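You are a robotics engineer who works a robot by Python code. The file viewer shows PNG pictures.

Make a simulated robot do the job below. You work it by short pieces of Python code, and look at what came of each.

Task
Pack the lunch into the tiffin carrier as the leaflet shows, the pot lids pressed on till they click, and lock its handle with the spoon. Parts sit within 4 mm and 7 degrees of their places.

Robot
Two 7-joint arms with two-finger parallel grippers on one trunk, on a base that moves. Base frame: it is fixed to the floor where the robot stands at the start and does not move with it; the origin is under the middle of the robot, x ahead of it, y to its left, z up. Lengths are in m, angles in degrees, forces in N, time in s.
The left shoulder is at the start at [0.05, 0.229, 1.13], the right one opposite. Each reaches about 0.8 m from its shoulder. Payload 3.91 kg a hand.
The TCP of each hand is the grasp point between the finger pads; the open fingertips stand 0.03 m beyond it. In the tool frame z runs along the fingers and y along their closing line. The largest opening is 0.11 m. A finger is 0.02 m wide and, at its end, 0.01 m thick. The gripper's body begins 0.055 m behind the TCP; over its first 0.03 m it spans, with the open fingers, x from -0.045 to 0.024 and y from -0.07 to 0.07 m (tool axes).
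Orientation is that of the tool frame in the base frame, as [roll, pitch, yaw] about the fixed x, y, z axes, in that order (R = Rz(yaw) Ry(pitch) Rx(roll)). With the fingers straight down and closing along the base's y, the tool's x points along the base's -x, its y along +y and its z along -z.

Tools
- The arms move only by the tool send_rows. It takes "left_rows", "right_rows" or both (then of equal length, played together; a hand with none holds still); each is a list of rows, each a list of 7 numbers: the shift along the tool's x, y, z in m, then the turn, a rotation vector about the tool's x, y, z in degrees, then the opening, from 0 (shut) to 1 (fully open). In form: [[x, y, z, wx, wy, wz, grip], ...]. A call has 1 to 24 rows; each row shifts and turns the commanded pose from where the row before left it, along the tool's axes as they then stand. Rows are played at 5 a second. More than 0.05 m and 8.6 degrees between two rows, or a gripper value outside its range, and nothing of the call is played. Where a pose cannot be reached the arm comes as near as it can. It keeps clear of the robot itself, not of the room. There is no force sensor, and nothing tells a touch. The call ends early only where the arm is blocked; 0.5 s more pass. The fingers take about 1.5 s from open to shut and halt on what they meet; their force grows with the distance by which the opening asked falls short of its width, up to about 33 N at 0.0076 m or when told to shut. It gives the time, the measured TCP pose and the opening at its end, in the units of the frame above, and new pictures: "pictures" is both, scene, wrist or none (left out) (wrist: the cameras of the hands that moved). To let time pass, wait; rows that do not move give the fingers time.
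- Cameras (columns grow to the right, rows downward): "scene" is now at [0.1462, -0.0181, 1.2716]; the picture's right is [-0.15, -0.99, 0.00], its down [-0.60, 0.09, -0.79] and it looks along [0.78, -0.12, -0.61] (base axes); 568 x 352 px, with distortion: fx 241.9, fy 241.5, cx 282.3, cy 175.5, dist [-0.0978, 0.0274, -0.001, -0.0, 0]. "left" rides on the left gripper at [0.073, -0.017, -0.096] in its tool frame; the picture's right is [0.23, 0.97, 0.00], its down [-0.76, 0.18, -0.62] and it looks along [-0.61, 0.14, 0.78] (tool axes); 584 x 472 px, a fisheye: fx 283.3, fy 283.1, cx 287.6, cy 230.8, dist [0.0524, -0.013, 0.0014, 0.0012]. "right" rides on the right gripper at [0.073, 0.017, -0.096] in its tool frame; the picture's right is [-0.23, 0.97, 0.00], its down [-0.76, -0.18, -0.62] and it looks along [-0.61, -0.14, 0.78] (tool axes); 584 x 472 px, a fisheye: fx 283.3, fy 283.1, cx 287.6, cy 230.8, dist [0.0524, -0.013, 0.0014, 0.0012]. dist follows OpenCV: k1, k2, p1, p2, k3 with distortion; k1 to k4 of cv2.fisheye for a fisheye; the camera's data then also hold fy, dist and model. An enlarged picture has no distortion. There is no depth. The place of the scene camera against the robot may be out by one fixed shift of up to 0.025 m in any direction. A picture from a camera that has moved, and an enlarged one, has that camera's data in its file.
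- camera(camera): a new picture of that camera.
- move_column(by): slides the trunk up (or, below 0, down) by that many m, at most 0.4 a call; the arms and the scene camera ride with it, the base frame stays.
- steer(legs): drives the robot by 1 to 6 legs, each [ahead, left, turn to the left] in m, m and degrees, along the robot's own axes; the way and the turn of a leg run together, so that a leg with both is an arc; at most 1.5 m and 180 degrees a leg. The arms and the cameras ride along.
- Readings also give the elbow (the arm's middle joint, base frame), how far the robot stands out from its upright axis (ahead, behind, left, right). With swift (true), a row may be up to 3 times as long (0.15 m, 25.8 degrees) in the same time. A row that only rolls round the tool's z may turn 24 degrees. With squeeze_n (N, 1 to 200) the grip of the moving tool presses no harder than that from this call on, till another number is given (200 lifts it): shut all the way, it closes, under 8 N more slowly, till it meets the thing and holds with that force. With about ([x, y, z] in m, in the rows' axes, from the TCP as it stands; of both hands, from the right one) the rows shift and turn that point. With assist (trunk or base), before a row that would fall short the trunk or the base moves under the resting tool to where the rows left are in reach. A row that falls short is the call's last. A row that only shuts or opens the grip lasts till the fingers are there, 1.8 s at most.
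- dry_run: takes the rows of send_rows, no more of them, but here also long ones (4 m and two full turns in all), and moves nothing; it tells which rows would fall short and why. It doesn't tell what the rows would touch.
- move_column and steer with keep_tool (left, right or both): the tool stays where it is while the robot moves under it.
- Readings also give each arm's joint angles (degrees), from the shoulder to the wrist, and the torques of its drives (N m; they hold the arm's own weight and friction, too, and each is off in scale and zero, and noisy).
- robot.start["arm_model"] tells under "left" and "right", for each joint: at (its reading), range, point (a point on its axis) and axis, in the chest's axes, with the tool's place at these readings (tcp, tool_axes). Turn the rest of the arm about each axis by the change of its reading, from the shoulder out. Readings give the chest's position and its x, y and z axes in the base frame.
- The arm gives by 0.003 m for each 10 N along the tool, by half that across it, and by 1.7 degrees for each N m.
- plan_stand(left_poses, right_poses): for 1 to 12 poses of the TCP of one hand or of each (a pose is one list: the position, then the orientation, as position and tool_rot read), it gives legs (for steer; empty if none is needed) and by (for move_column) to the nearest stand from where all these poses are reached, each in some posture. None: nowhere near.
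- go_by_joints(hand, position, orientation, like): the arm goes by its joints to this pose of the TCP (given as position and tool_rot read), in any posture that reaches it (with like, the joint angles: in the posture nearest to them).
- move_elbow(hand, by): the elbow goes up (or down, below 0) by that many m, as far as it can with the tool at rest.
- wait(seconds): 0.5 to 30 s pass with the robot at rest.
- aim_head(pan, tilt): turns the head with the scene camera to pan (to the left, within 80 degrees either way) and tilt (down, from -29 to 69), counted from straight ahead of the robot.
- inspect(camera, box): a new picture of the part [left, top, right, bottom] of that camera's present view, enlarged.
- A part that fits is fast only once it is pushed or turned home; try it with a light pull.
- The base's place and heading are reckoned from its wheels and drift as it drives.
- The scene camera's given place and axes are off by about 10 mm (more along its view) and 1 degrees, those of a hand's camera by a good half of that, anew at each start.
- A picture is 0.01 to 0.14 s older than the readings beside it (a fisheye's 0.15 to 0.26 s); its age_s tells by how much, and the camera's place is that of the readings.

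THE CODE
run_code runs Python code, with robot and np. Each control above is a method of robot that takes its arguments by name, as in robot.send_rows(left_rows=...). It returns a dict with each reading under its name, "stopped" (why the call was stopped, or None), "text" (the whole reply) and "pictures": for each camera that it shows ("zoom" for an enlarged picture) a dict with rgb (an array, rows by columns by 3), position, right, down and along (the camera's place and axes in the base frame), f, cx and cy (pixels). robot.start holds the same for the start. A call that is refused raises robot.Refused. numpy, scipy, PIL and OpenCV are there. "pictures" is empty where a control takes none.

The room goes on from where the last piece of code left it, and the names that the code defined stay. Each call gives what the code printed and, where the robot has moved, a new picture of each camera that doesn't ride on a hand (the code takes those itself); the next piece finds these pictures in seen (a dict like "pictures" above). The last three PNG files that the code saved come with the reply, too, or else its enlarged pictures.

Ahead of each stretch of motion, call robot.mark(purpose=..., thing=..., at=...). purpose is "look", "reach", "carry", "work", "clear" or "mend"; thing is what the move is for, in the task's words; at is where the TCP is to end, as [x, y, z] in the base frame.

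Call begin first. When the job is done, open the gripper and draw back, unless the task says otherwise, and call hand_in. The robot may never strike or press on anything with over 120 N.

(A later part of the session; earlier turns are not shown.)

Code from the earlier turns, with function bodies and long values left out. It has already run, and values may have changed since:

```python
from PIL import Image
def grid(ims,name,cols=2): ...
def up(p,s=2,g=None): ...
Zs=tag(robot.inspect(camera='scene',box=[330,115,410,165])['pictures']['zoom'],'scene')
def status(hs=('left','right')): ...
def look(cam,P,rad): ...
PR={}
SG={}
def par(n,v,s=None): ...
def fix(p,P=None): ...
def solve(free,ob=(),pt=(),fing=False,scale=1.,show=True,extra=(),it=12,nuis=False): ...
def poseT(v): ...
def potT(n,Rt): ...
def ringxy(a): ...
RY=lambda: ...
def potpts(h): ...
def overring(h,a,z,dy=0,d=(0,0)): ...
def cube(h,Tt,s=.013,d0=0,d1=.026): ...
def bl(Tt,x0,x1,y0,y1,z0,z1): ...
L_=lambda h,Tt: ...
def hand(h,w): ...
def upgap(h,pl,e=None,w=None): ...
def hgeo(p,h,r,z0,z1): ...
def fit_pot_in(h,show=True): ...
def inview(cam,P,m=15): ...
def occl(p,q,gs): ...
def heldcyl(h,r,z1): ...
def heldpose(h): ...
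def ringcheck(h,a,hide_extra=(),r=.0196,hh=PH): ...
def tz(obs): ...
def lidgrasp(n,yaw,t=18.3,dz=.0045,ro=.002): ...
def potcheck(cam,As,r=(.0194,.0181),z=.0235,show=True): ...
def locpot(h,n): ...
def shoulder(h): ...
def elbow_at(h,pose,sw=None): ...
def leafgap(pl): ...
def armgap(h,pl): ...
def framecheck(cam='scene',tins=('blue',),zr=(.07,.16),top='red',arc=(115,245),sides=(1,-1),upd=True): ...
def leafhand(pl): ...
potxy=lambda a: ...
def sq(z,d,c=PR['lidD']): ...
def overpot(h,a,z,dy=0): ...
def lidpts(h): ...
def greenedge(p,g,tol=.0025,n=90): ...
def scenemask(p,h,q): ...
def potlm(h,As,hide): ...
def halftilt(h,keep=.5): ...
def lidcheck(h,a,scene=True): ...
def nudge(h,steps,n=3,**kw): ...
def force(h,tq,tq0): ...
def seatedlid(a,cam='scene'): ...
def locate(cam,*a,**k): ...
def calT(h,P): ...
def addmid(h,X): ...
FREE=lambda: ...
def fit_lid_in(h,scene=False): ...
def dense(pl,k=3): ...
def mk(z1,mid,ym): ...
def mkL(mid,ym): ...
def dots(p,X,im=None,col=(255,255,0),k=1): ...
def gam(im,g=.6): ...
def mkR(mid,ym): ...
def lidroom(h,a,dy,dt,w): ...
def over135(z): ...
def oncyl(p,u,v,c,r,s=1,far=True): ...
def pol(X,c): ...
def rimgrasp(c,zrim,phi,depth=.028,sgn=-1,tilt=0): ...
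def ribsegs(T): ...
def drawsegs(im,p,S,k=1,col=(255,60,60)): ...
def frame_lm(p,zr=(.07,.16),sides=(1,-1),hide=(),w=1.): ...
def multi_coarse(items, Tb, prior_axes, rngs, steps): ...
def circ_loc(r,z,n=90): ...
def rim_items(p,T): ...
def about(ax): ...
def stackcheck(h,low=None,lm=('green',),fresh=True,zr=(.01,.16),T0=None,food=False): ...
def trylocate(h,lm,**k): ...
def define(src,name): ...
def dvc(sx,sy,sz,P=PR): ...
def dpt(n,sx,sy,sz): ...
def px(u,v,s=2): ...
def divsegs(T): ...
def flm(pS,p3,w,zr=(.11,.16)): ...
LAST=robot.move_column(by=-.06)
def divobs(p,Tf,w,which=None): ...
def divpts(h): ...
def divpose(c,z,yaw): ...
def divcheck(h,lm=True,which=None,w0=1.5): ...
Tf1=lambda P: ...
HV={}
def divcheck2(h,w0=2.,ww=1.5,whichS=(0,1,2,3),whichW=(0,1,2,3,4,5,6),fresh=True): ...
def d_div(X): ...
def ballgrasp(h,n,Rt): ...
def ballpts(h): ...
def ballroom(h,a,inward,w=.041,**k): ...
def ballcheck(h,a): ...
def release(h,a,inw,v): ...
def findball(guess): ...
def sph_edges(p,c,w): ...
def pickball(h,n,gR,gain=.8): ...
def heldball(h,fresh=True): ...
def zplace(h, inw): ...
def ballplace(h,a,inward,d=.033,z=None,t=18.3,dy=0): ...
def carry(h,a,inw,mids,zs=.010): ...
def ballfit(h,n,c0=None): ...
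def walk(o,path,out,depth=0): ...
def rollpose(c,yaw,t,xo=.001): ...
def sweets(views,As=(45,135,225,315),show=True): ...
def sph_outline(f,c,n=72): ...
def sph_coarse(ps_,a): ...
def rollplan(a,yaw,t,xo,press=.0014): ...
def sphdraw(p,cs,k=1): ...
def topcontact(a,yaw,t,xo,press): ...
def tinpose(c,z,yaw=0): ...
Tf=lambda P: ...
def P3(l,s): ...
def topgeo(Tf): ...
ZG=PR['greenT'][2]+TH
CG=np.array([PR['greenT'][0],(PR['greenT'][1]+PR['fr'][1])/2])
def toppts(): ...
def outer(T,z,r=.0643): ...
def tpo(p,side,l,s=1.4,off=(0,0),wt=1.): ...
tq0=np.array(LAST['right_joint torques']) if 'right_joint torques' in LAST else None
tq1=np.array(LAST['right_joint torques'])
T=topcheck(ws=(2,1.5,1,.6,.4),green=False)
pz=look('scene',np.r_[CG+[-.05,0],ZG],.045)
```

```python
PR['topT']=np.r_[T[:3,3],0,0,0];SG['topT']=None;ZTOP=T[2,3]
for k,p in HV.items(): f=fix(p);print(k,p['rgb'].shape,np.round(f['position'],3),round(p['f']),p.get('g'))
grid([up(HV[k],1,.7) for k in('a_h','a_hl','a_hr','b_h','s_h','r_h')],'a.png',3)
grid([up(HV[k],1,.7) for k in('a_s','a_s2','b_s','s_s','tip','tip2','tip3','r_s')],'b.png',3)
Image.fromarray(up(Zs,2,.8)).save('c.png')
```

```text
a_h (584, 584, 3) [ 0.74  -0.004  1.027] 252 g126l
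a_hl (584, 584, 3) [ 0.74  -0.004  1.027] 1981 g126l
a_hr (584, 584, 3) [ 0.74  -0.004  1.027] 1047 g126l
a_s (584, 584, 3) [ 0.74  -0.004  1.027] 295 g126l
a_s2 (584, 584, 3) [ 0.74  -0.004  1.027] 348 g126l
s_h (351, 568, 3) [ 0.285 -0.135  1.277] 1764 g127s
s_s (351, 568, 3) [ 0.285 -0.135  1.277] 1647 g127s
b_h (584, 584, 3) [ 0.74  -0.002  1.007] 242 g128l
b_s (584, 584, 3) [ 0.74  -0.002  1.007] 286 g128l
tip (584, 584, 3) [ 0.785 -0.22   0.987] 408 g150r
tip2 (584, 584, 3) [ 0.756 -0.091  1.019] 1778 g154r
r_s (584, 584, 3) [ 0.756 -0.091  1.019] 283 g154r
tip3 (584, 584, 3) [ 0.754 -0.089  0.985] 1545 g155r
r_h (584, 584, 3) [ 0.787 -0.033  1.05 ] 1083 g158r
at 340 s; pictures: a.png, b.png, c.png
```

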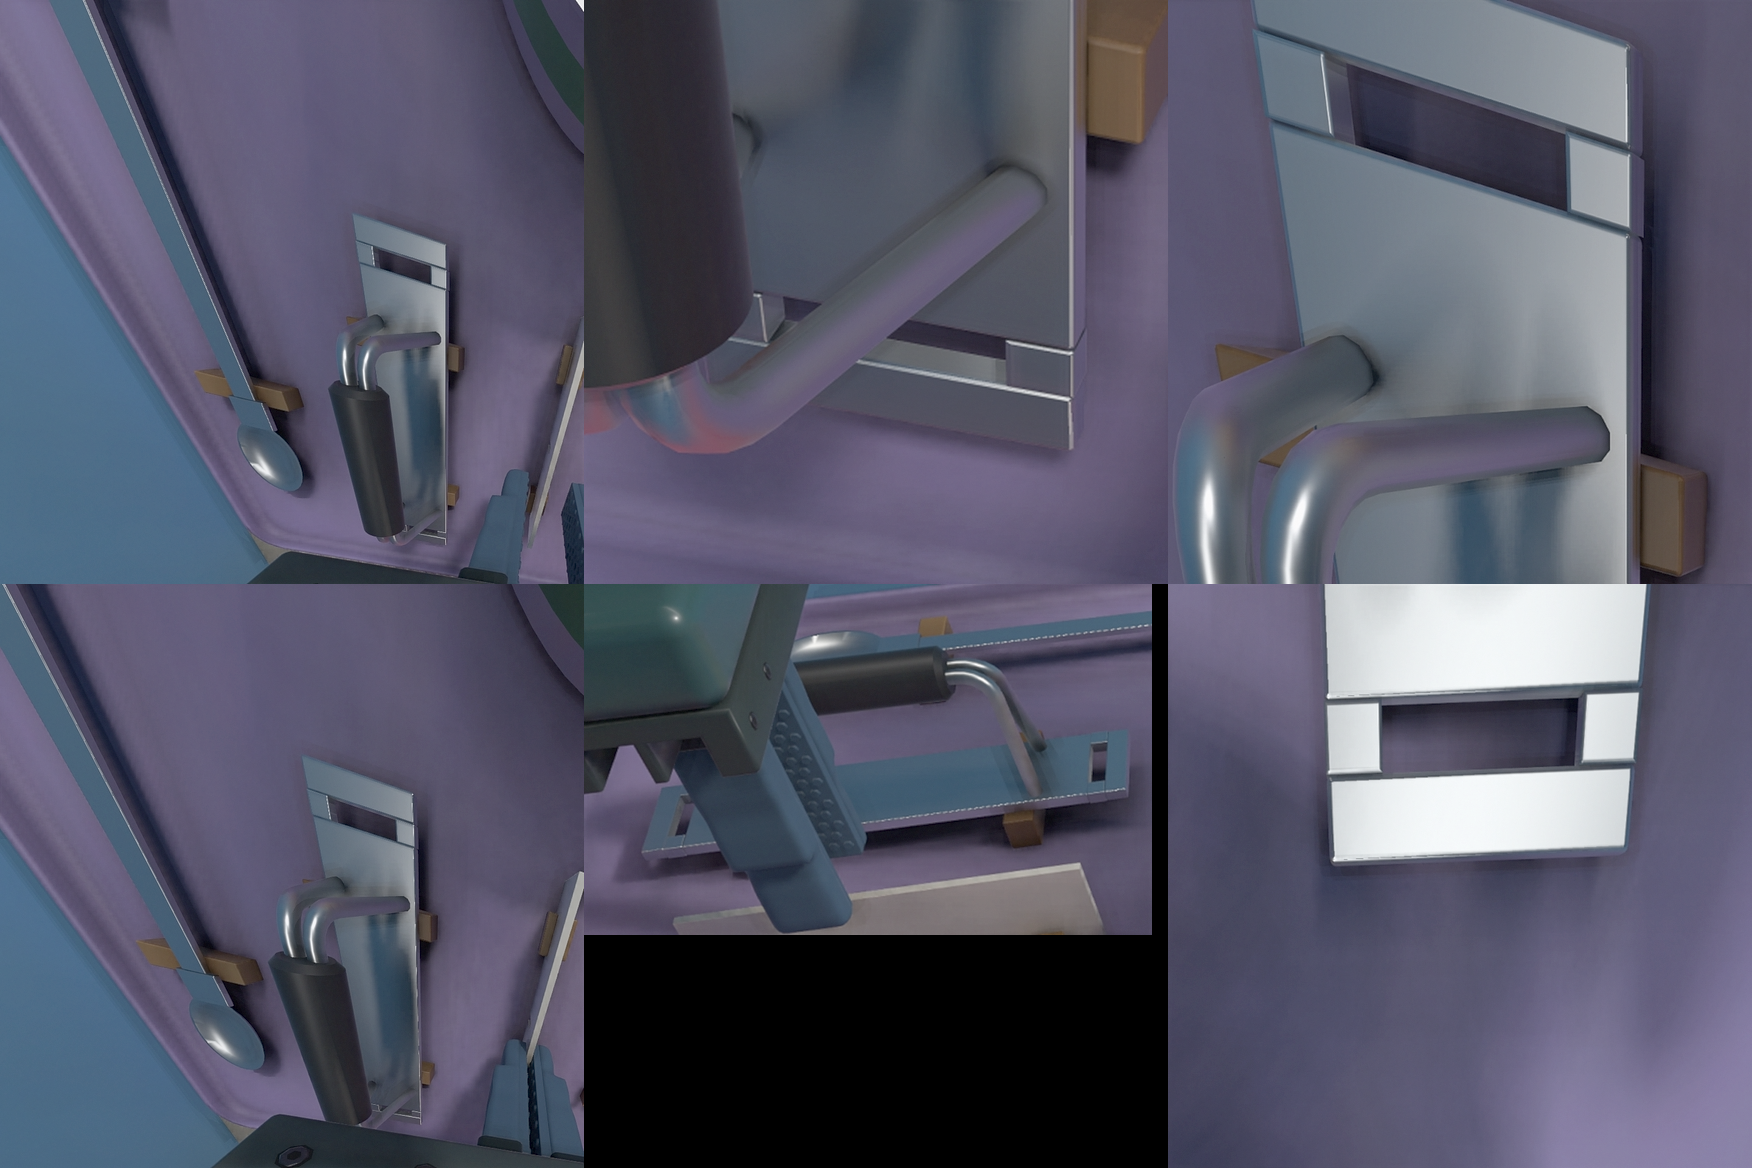

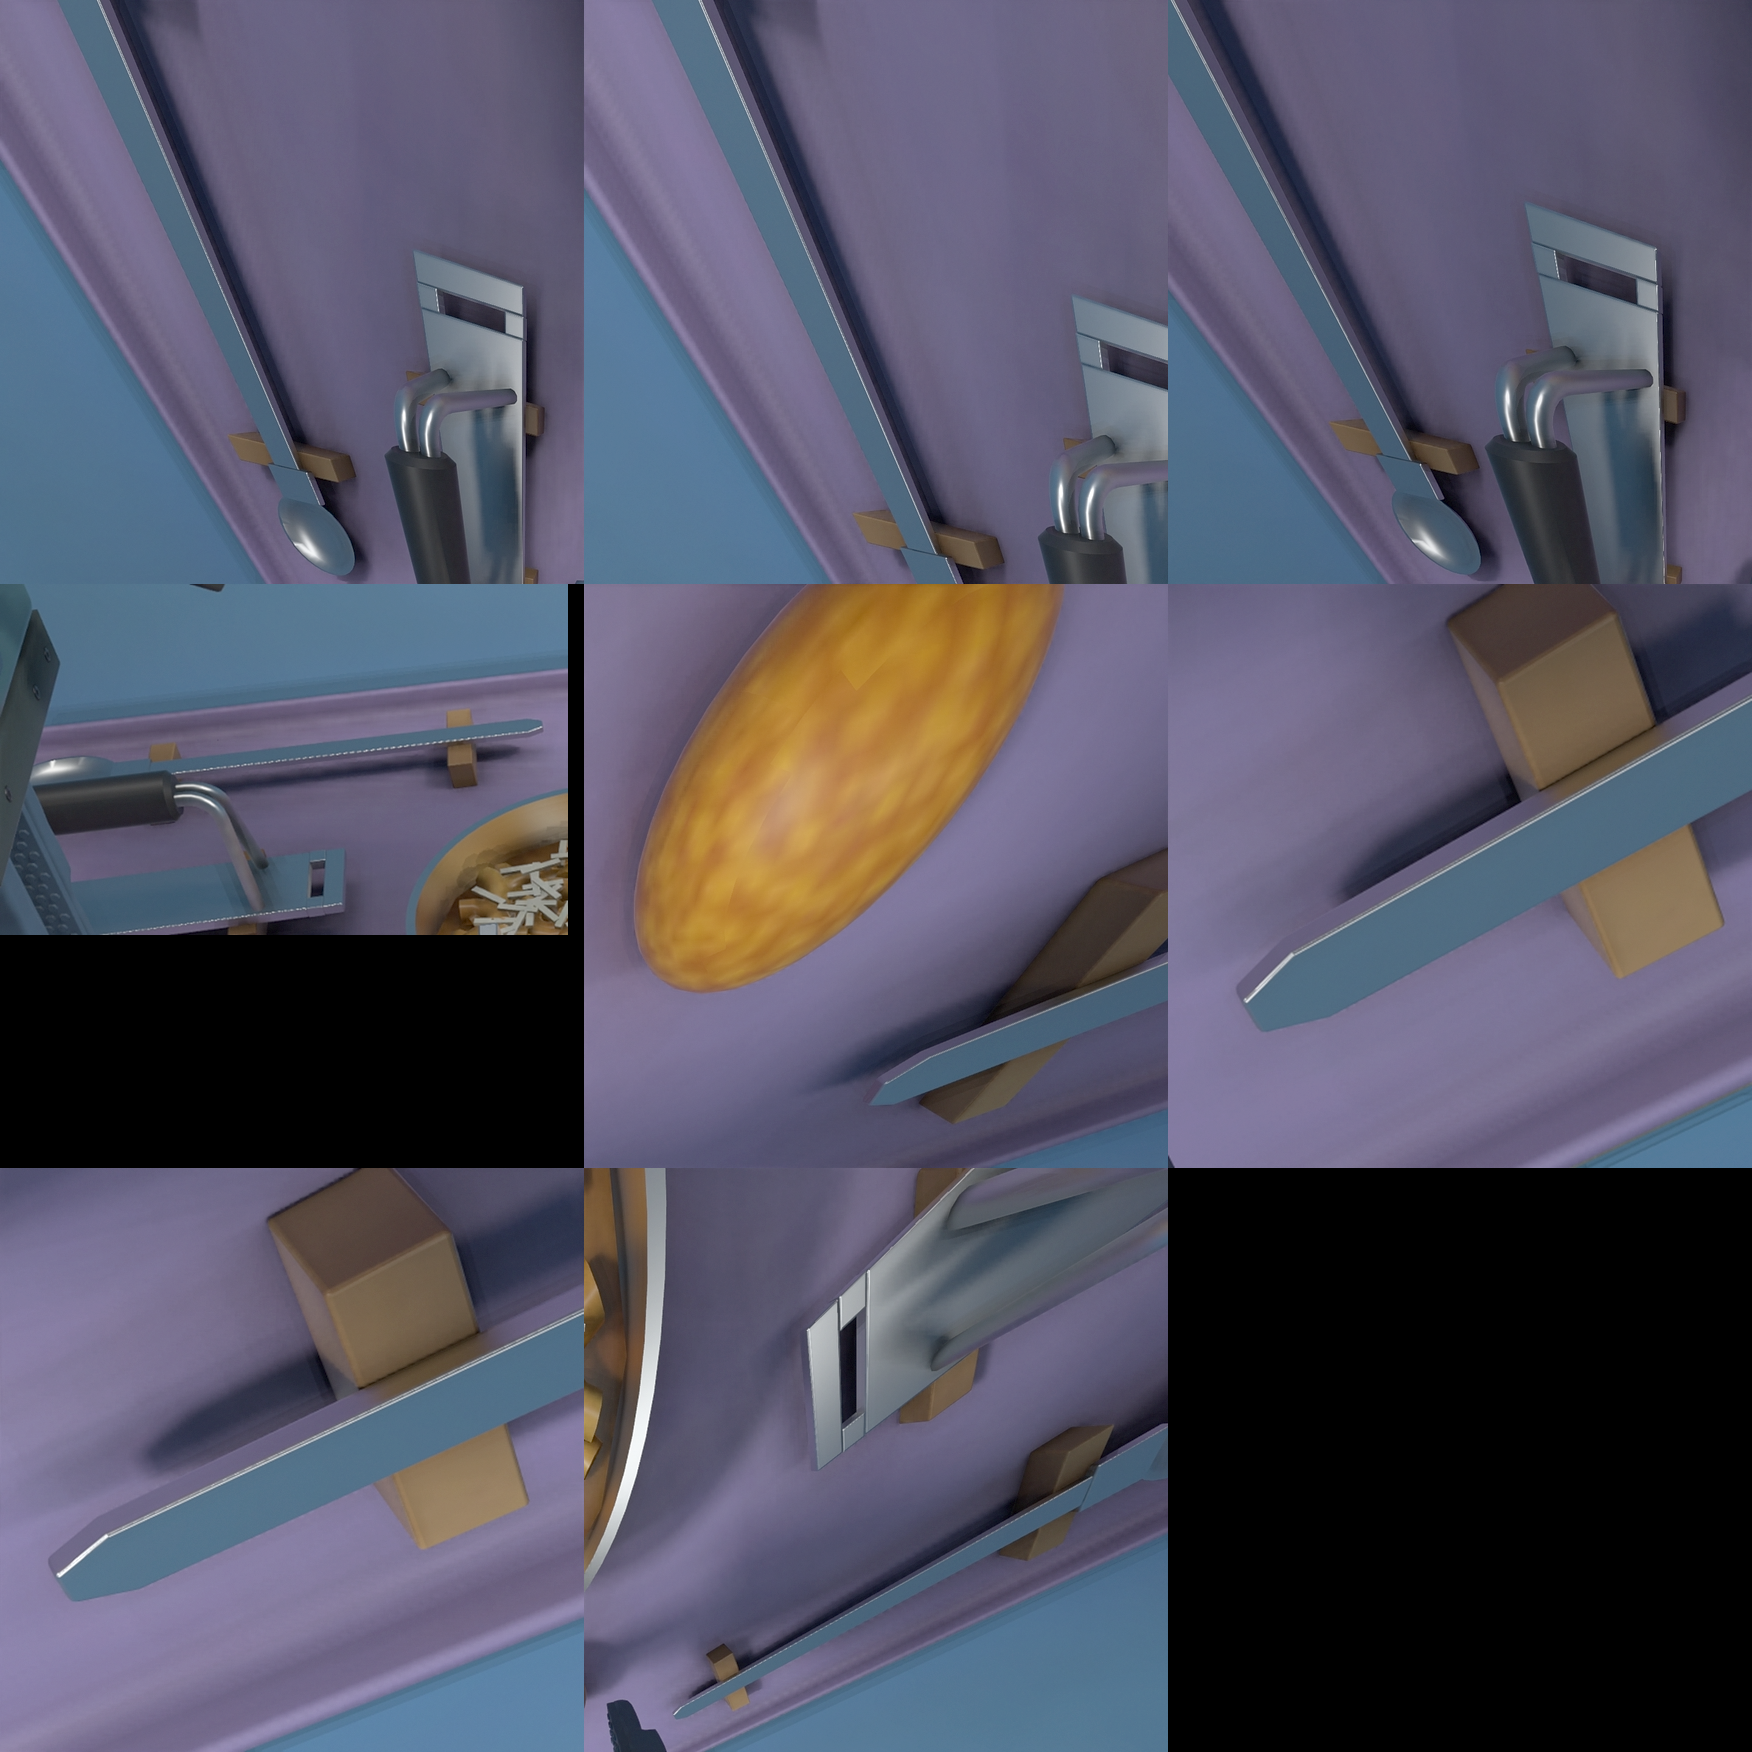

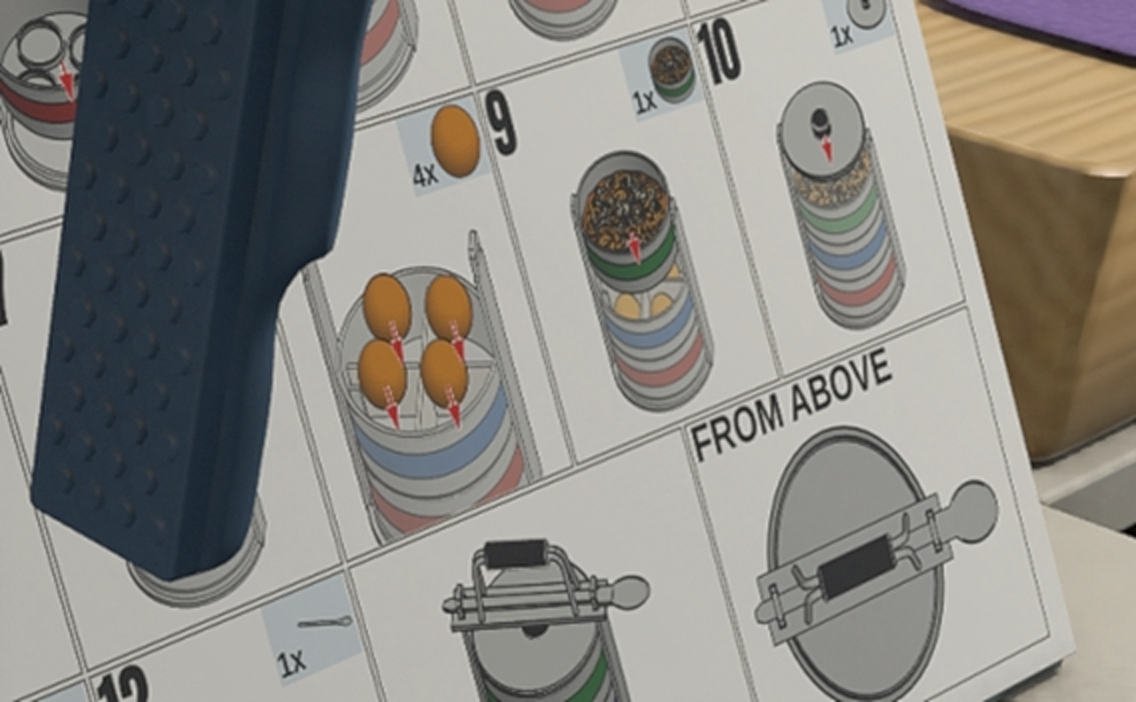

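```python
HV['n_h']=look('scene',[.797,.055,.905],.062);HV['n_hl']=look('scene',[.797,.11,.89],.03);HV['n_hr']=look('scene',[.797,0,.89],.03)
HV['n_s']=look('scene',[.883,.0,.882],.075);HV['n_sb']=look('scene',[.883,.07,.882],.03);HV['n_st']=look('scene',[.883,-.08,.882],.03)
grid([up(HV[k],1.5,.7) for k in('n_h','n_s','n_hl','n_hr','n_sb','n_st')],'a.png',2)
grid([up(HV[k],1.5,.7) for k in('a_hl','a_hr','r_h','r_s')],'b.png',2)
grid([up(HV[k],3,.7)[500:1752,500:1376] for k in('a_h','b_h')],'c.png',2)
```

```text
at 340 s; pictures: a.png, b.png, c.png
```

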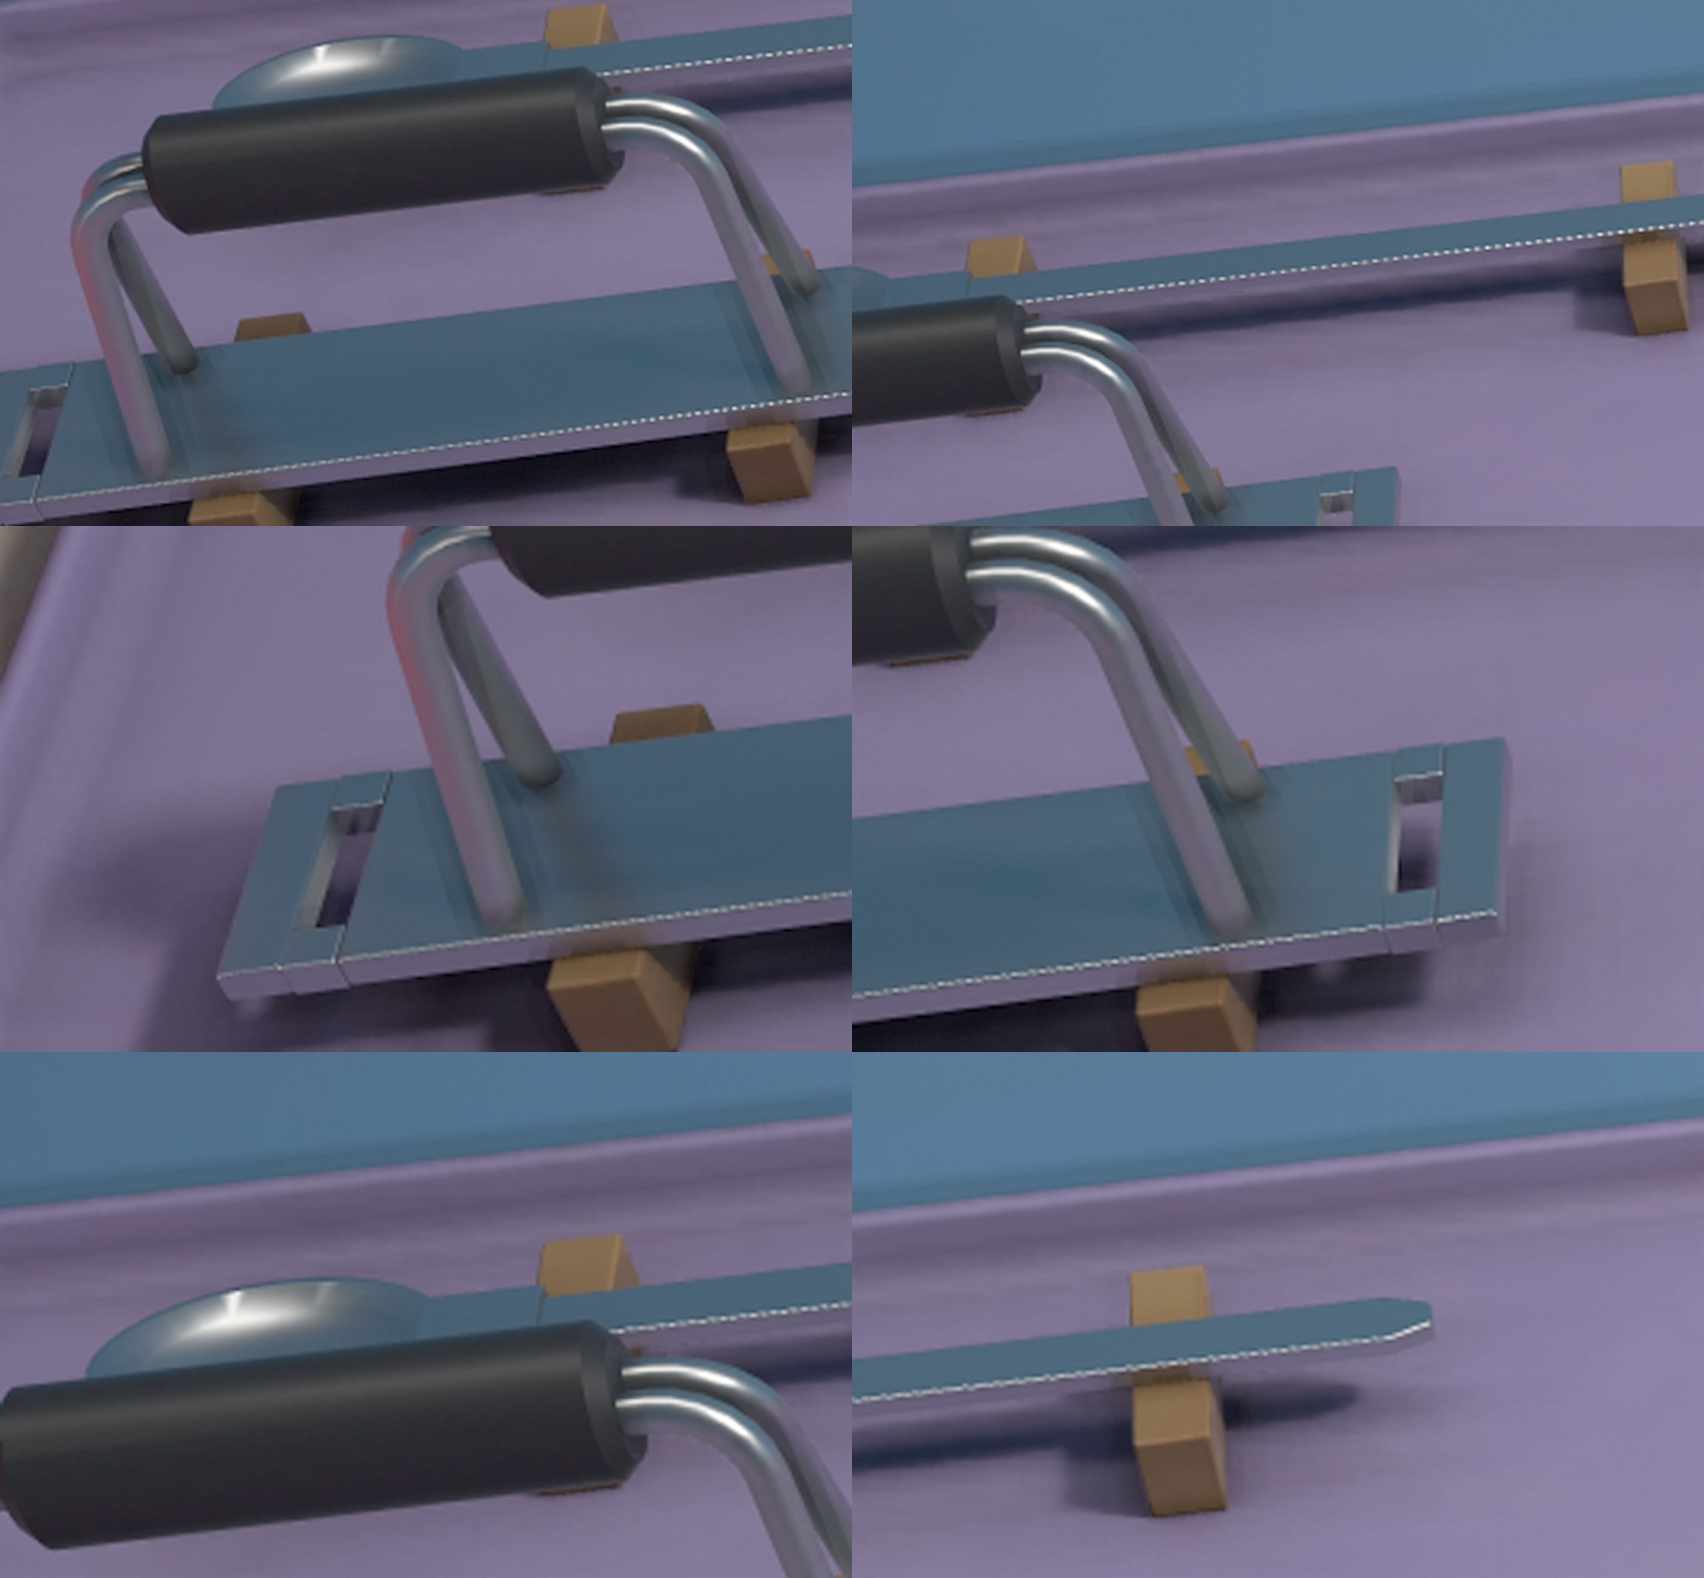

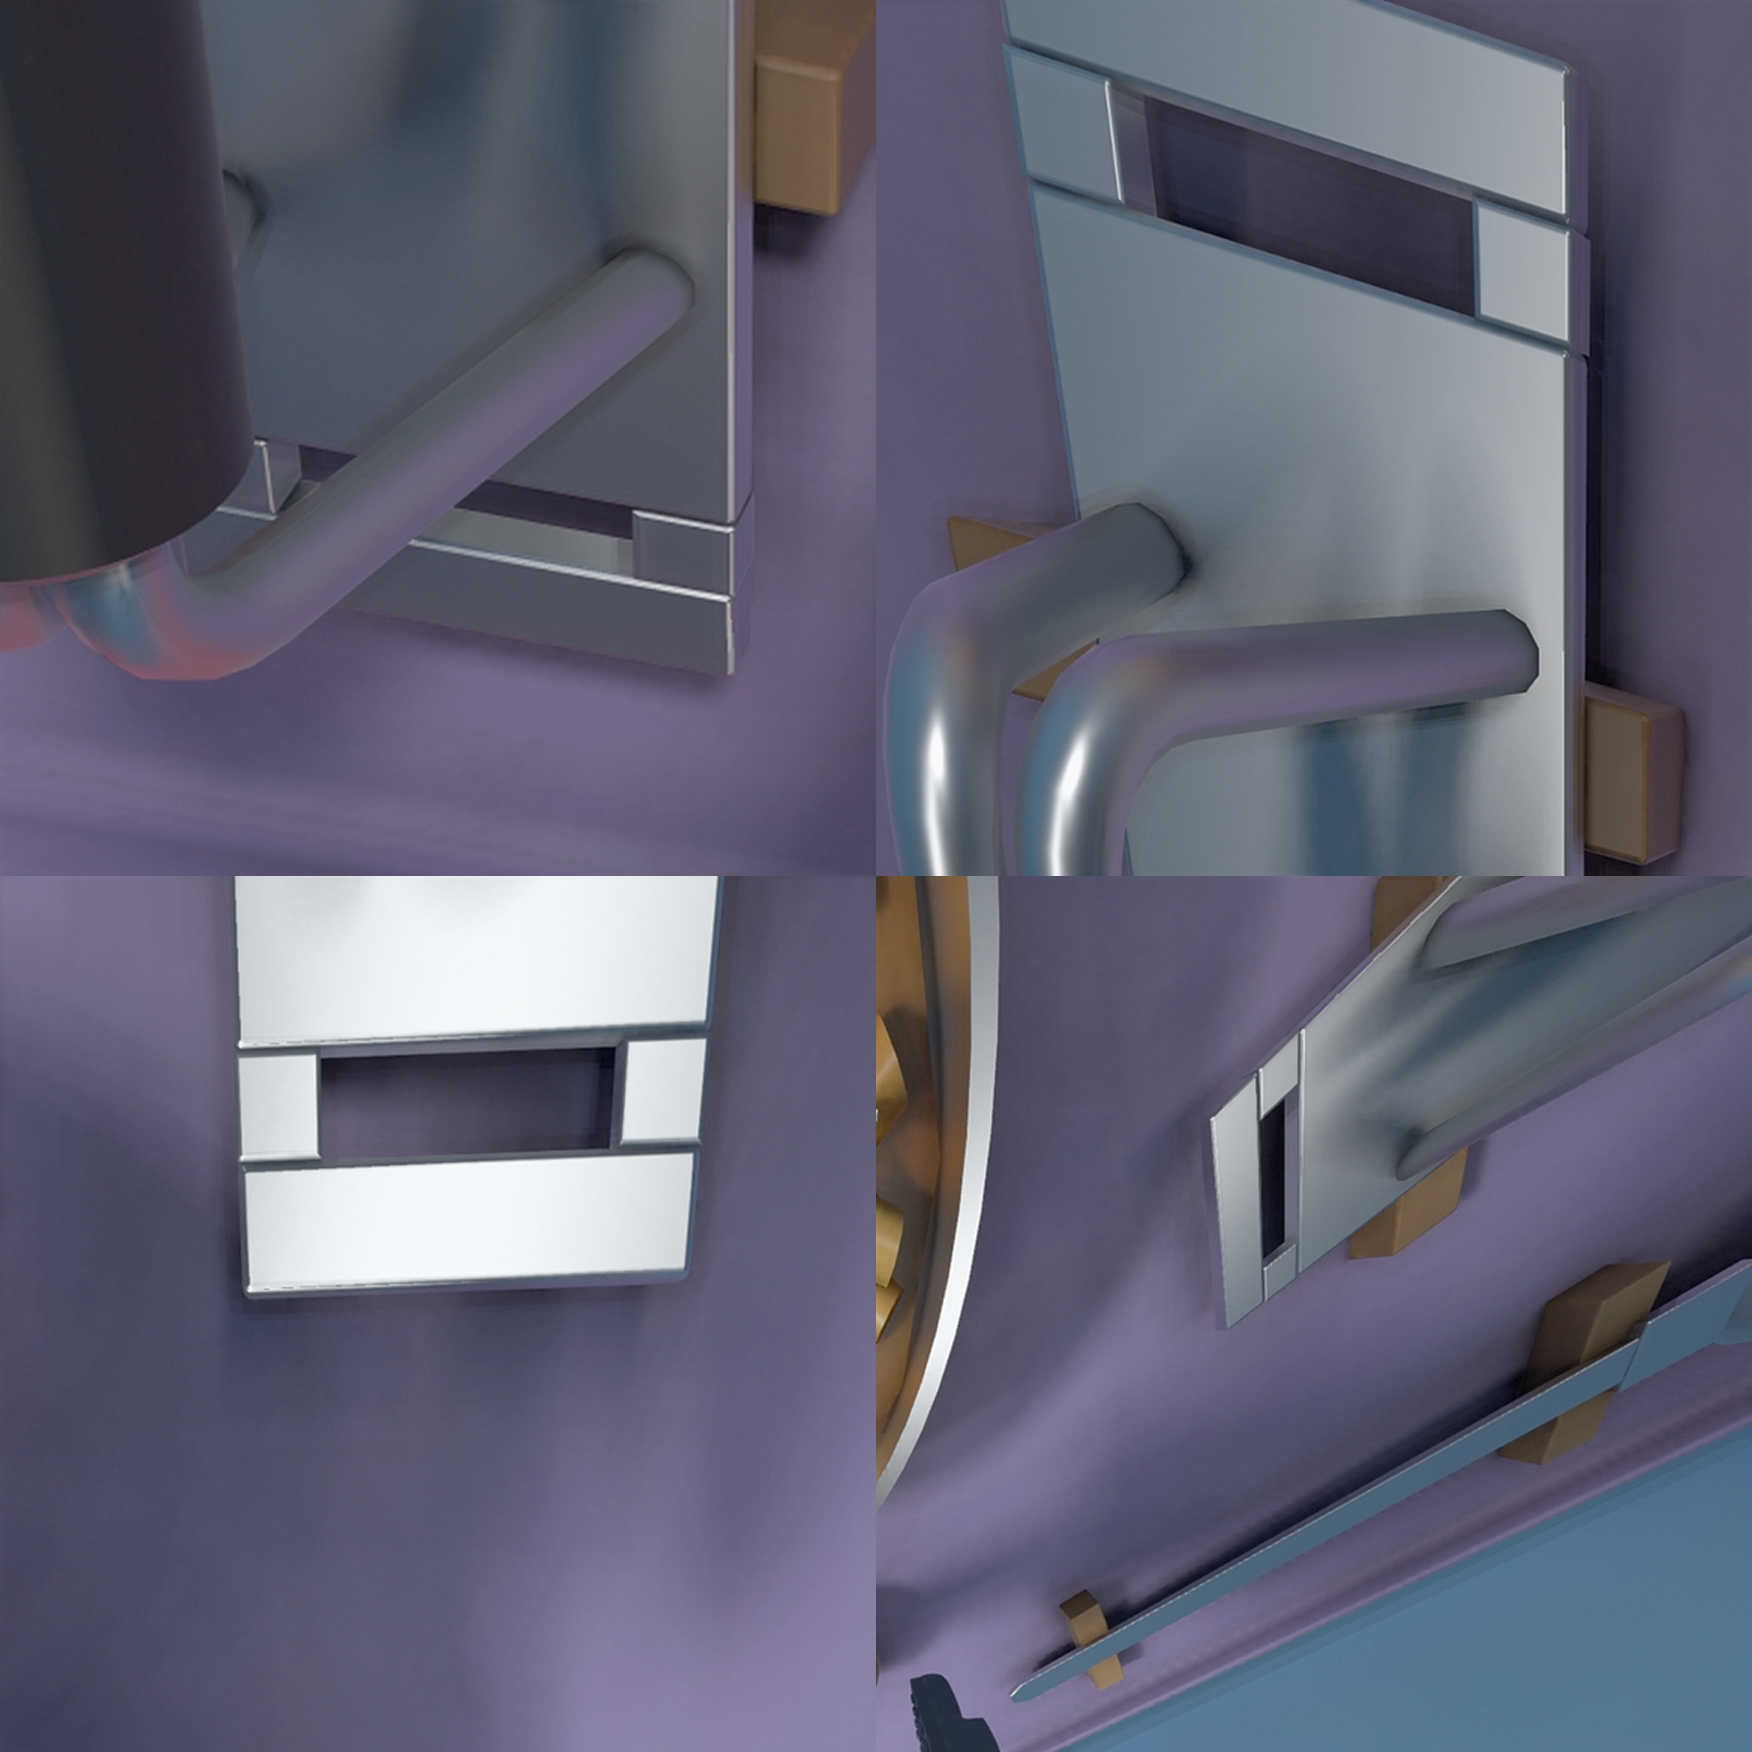

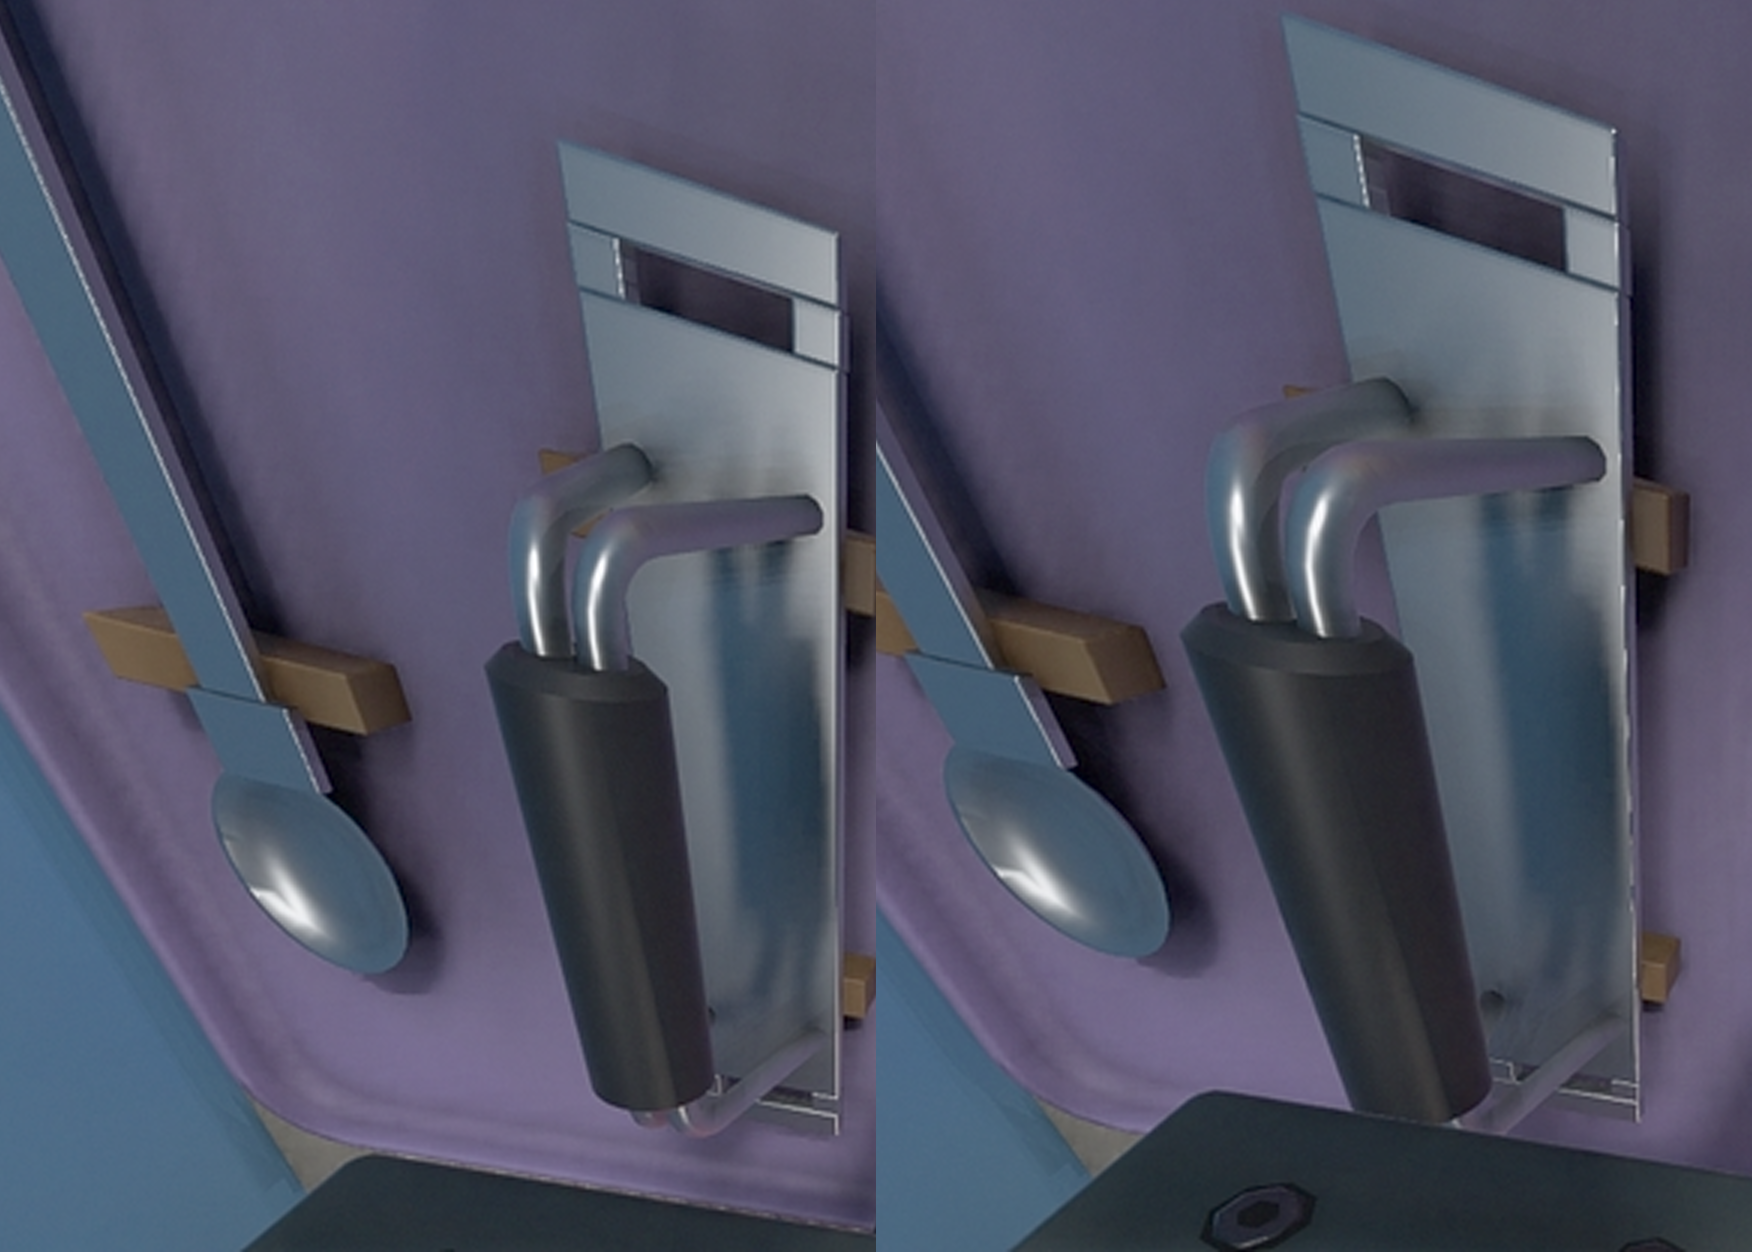

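```python
define('''
def hloc(P,sx,sy,name):
    W,L,th,xs,y0,y1,hg,rg,lg,xf,yf=P['hd']
    x,y,z={'c':(W,L,0),'cb':(W,L,-th),'e0':(W,y0,0),'e1':(W,y1,0),'s0':(xs,y0,0),'s1':(xs,y1,0),'s0b':(xs,y0,-th),'s1b':(xs,y1,-th),'f':(xf,yf,0),'mb':(W,y0,-th),'mb1':(W,y1,-th)}[name]
    return np.array([sx*x,sy*y,z])
def app(T,X): return np.array(X)@T[:3,:3].T+T[:3,3]
RY=np.array([[1,0,0],[0,0,1],[0,-1,0.]])
def hgrip(P,T): d=P['hd'];return ('c',[0,0],-d[8],d[8],d[7],(T[:3,:3]@RY,app(T,[0,0,d[6]])))
def hsegs(P,T):
    S=[];q=[(1,1),(1,-1),(-1,-1),(-1,1),(1,1)]
    for n in('c','cb'): S+=[(hloc(P,*a,n),hloc(P,*b,n)) for a,b in zip(q[:-1],q[1:])]
    for sy in(1,-1):
        S+=[(hloc(P,1,sy,n),hloc(P,-1,sy,n)) for n in('e0','e1')]+[(hloc(P,sx,sy,'s0'),hloc(P,sx,sy,'s1')) for sx in(1,-1)]
        for sx in(1,-1): S+=[(hloc(P,sx,sy,'f'),np.array([sx*.003,sy*.041,P['hd'][6]-.008]))]
    return [(app(T,a),app(T,b)) for a,b in S]
def hpo(p,Tf,l,s=1.5,off=(0,0),wt=1.):
    return [(p,(lambda P,a=a:app(Tf(P),hloc(P,*a))),px(u-off[0],v-off[1],s),wt) for a,(u,v) in l]
def hdraw(p,T,s=1.5,tabs=False):
    im=drawsegs(overlay(p,[hgrip(PR,T)],s),p,hsegs(PR,T),s)
    return drawsegs(im,p,tabsegs(PR),s,(60,255,60)) if tabs else im
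''','handle')
par('hd',[.017,.079,.003,.0115,.0645,.0715,.05,.008,.03,.012,.047],[.005]*11)
par('hp',[.797,.055,.882,0,0,0],[.02,.02,.02,.004,.004,.05])
Th=lambda P:poseT(P['hp'])
HO=hpo(HV['n_hl'],Th,[((1,1,'c'),(277,787)),((-1,1,'c'),(218,975)),((-1,1,'cb'),(229,999)),((1,1,'e1'),(341,777)),((1,1,'e0'),(391,771)),((-1,1,'e1'),(283,965)),((-1,1,'e0'),(337,958)),((1,1,'s1'),(332,811)),((1,1,'s0'),(384,803)),((-1,1,'s1'),(296,931)),((-1,1,'s0'),(349,925)),((-1,1,'f'),(502,917)),((1,1,'f'),(540,775))],off=(0,526))
HO+=hpo(HV['n_hr'],Th,[((1,-1,'c'),(1505,738)),((-1,-1,'c'),(1497,910)),((-1,-1,'cb'),(1501,933)),((1,-1,'e0'),(1394,751)),((1,-1,'e1'),(1444,744)),((-1,-1,'e0'),(1384,926)),((-1,-1,'e1'),(1435,919)),((1,-1,'s0'),(1394,779)),((1,-1,'s1'),(1443,773)),((-1,-1,'s0'),(1387,895)),((-1,-1,'s1'),(1437,888)),((-1,-1,'f'),(1230,922)),((1,-1,'f'),(1243,790))],off=(852,526))
HO+=hpo(HV['a_hl'],Th,[((-1,1,'c'),(731,675)),((-1,1,'e1'),(733,599)),((-1,1,'e0'),(735,526)),((-1,1,'s0'),(633,509)),((-1,1,'s1'),(634,581)),((1,1,'s0'),(267,439)),((1,1,'s1'),(275,517)),((-1,1,'cb'),(749,648))])
HO+=hpo(HV['a_hr'],Th,[((-1,-1,'c'),(1569,65)),((-1,-1,'e1'),(1571,226)),((-1,-1,'e0'),(1571,347)),((-1,-1,'s1'),(1473,197)),((-1,-1,'s0'),(1476,318)),((1,-1,'s1'),(1109,78)),((1,-1,'s0'),(1125,205)),((1,-1,'e1'),(1005,44)),((1,-1,'e0'),(1029,179))],off=(876,0))
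HO+=hpo(HV['r_h'],Th,[((-1,-1,'c'),(246,1293)),((1,-1,'c'),(690,1273)),((-1,-1,'e1'),(240,1166)),((1,-1,'e1'),(700,1147)),((-1,-1,'e0'),(236,1050)),((1,-1,'e0'),(710,1031)),((-1,-1,'s0'),(320,1047)),((1,-1,'s0'),(622,1035)),((-1,-1,'s1'),(321,1162)),((1,-1,'s1'),(618,1149))],off=(0,876))
HO+=hpo(HV['r_s'],Th,[((-1,-1,'c'),(1212,1118)),((1,-1,'c'),(1227,1330)),((-1,-1,'e1'),(1257,1072)),((-1,-1,'e0'),(1301,1028)),((1,-1,'e1'),(1266,1301)),((1,-1,'e0'),(1299,1274))],off=(876,876),wt=.5)
HO+=hpo(HV['a_h'],Th,[((1,-1,'c'),(558,141)),((-1,-1,'c'),(839,232)),((-1,1,'c'),(837,1135))],3,(-500,-500),.5)
HO+=hpo(HV['b_h'],Th,[((1,-1,'c'),(1282,14)),((-1,-1,'c'),(1615,129)),((-1,1,'c'),(1637,1121))],3,(376,-500),.5)
gg=lambda P:hgrip(P,Th(P))
HE=[(HV['n_h'],gg,P3([(203,111),(538,72),(231,229),(559,190)],1.5)),(HV['a_h'],gg,P3([(u+500,v+500) for u,v in[(497,710),(583,1045),(673.5,729),(709.5,1041)]],3),.5),(HV['b_h'],gg,P3([(u-376,v+500) for u,v in[(1197,681),(1329,1054),(1422,702),(1484,1038)]],3),.5)]
rs=solve(['hd','hp'],HE,HO)
print([round(float(np.linalg.norm(r)),1) for r in rs])
grid([hdraw(HV[k],Th(PR),1) for k in('a_h','a_hl','a_hr','r_h','r_s','b_h','n_h','n_hl','n_hr')],'a.png',3)
```

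```text
hd [0.0168 0.0779 0.003  0.0108 0.0652 0.0709 0.0438 0.0088 0.03   0.0125
 0.0478] +- [0.1 0.1 0.3 0.1 0.1 0.1 0.3 0.1 5.  0.6 0.4]
hp [0.7993 0.0573 0.8815 0.003  0.0014 0.0052] +- [0.1 0.1 0.2 2.  3.4 0.9]
res med 0.36 p90 1.09
[0.3, 1.6, 10.8, 1.2, 1.4, 1.5, 1.1, 0.8, 1.2, 1.1, 1.3, 1.1, 1.5, 1.4, 0.9, 0.5, 0.6, 0.6, 0.1, 0.4, 0.3, 0.4, 0.5, 0.3, 0.3, 0.5, 0.4, 0.2, 0.1, 0.8, 1.4, 0.6, 1.0, 1.6, 0.7, 2.2, 0.7, 1.0, 0.4, 0.1, 1.5, 0.9, 1.8, 1.3, 1.8, 1.0, 0.3, 0.8, 1.1, 0.6, 0.5, 0.4, 0.6, 1.7, 1.1, 0.4, 1.1, 0.8, 1.7, 1.1, 0.3, 0.5, 1.0, 0.3, 1.0, 6.0, 5.5, 4.7]
at 340 s; pictures: a.png
```

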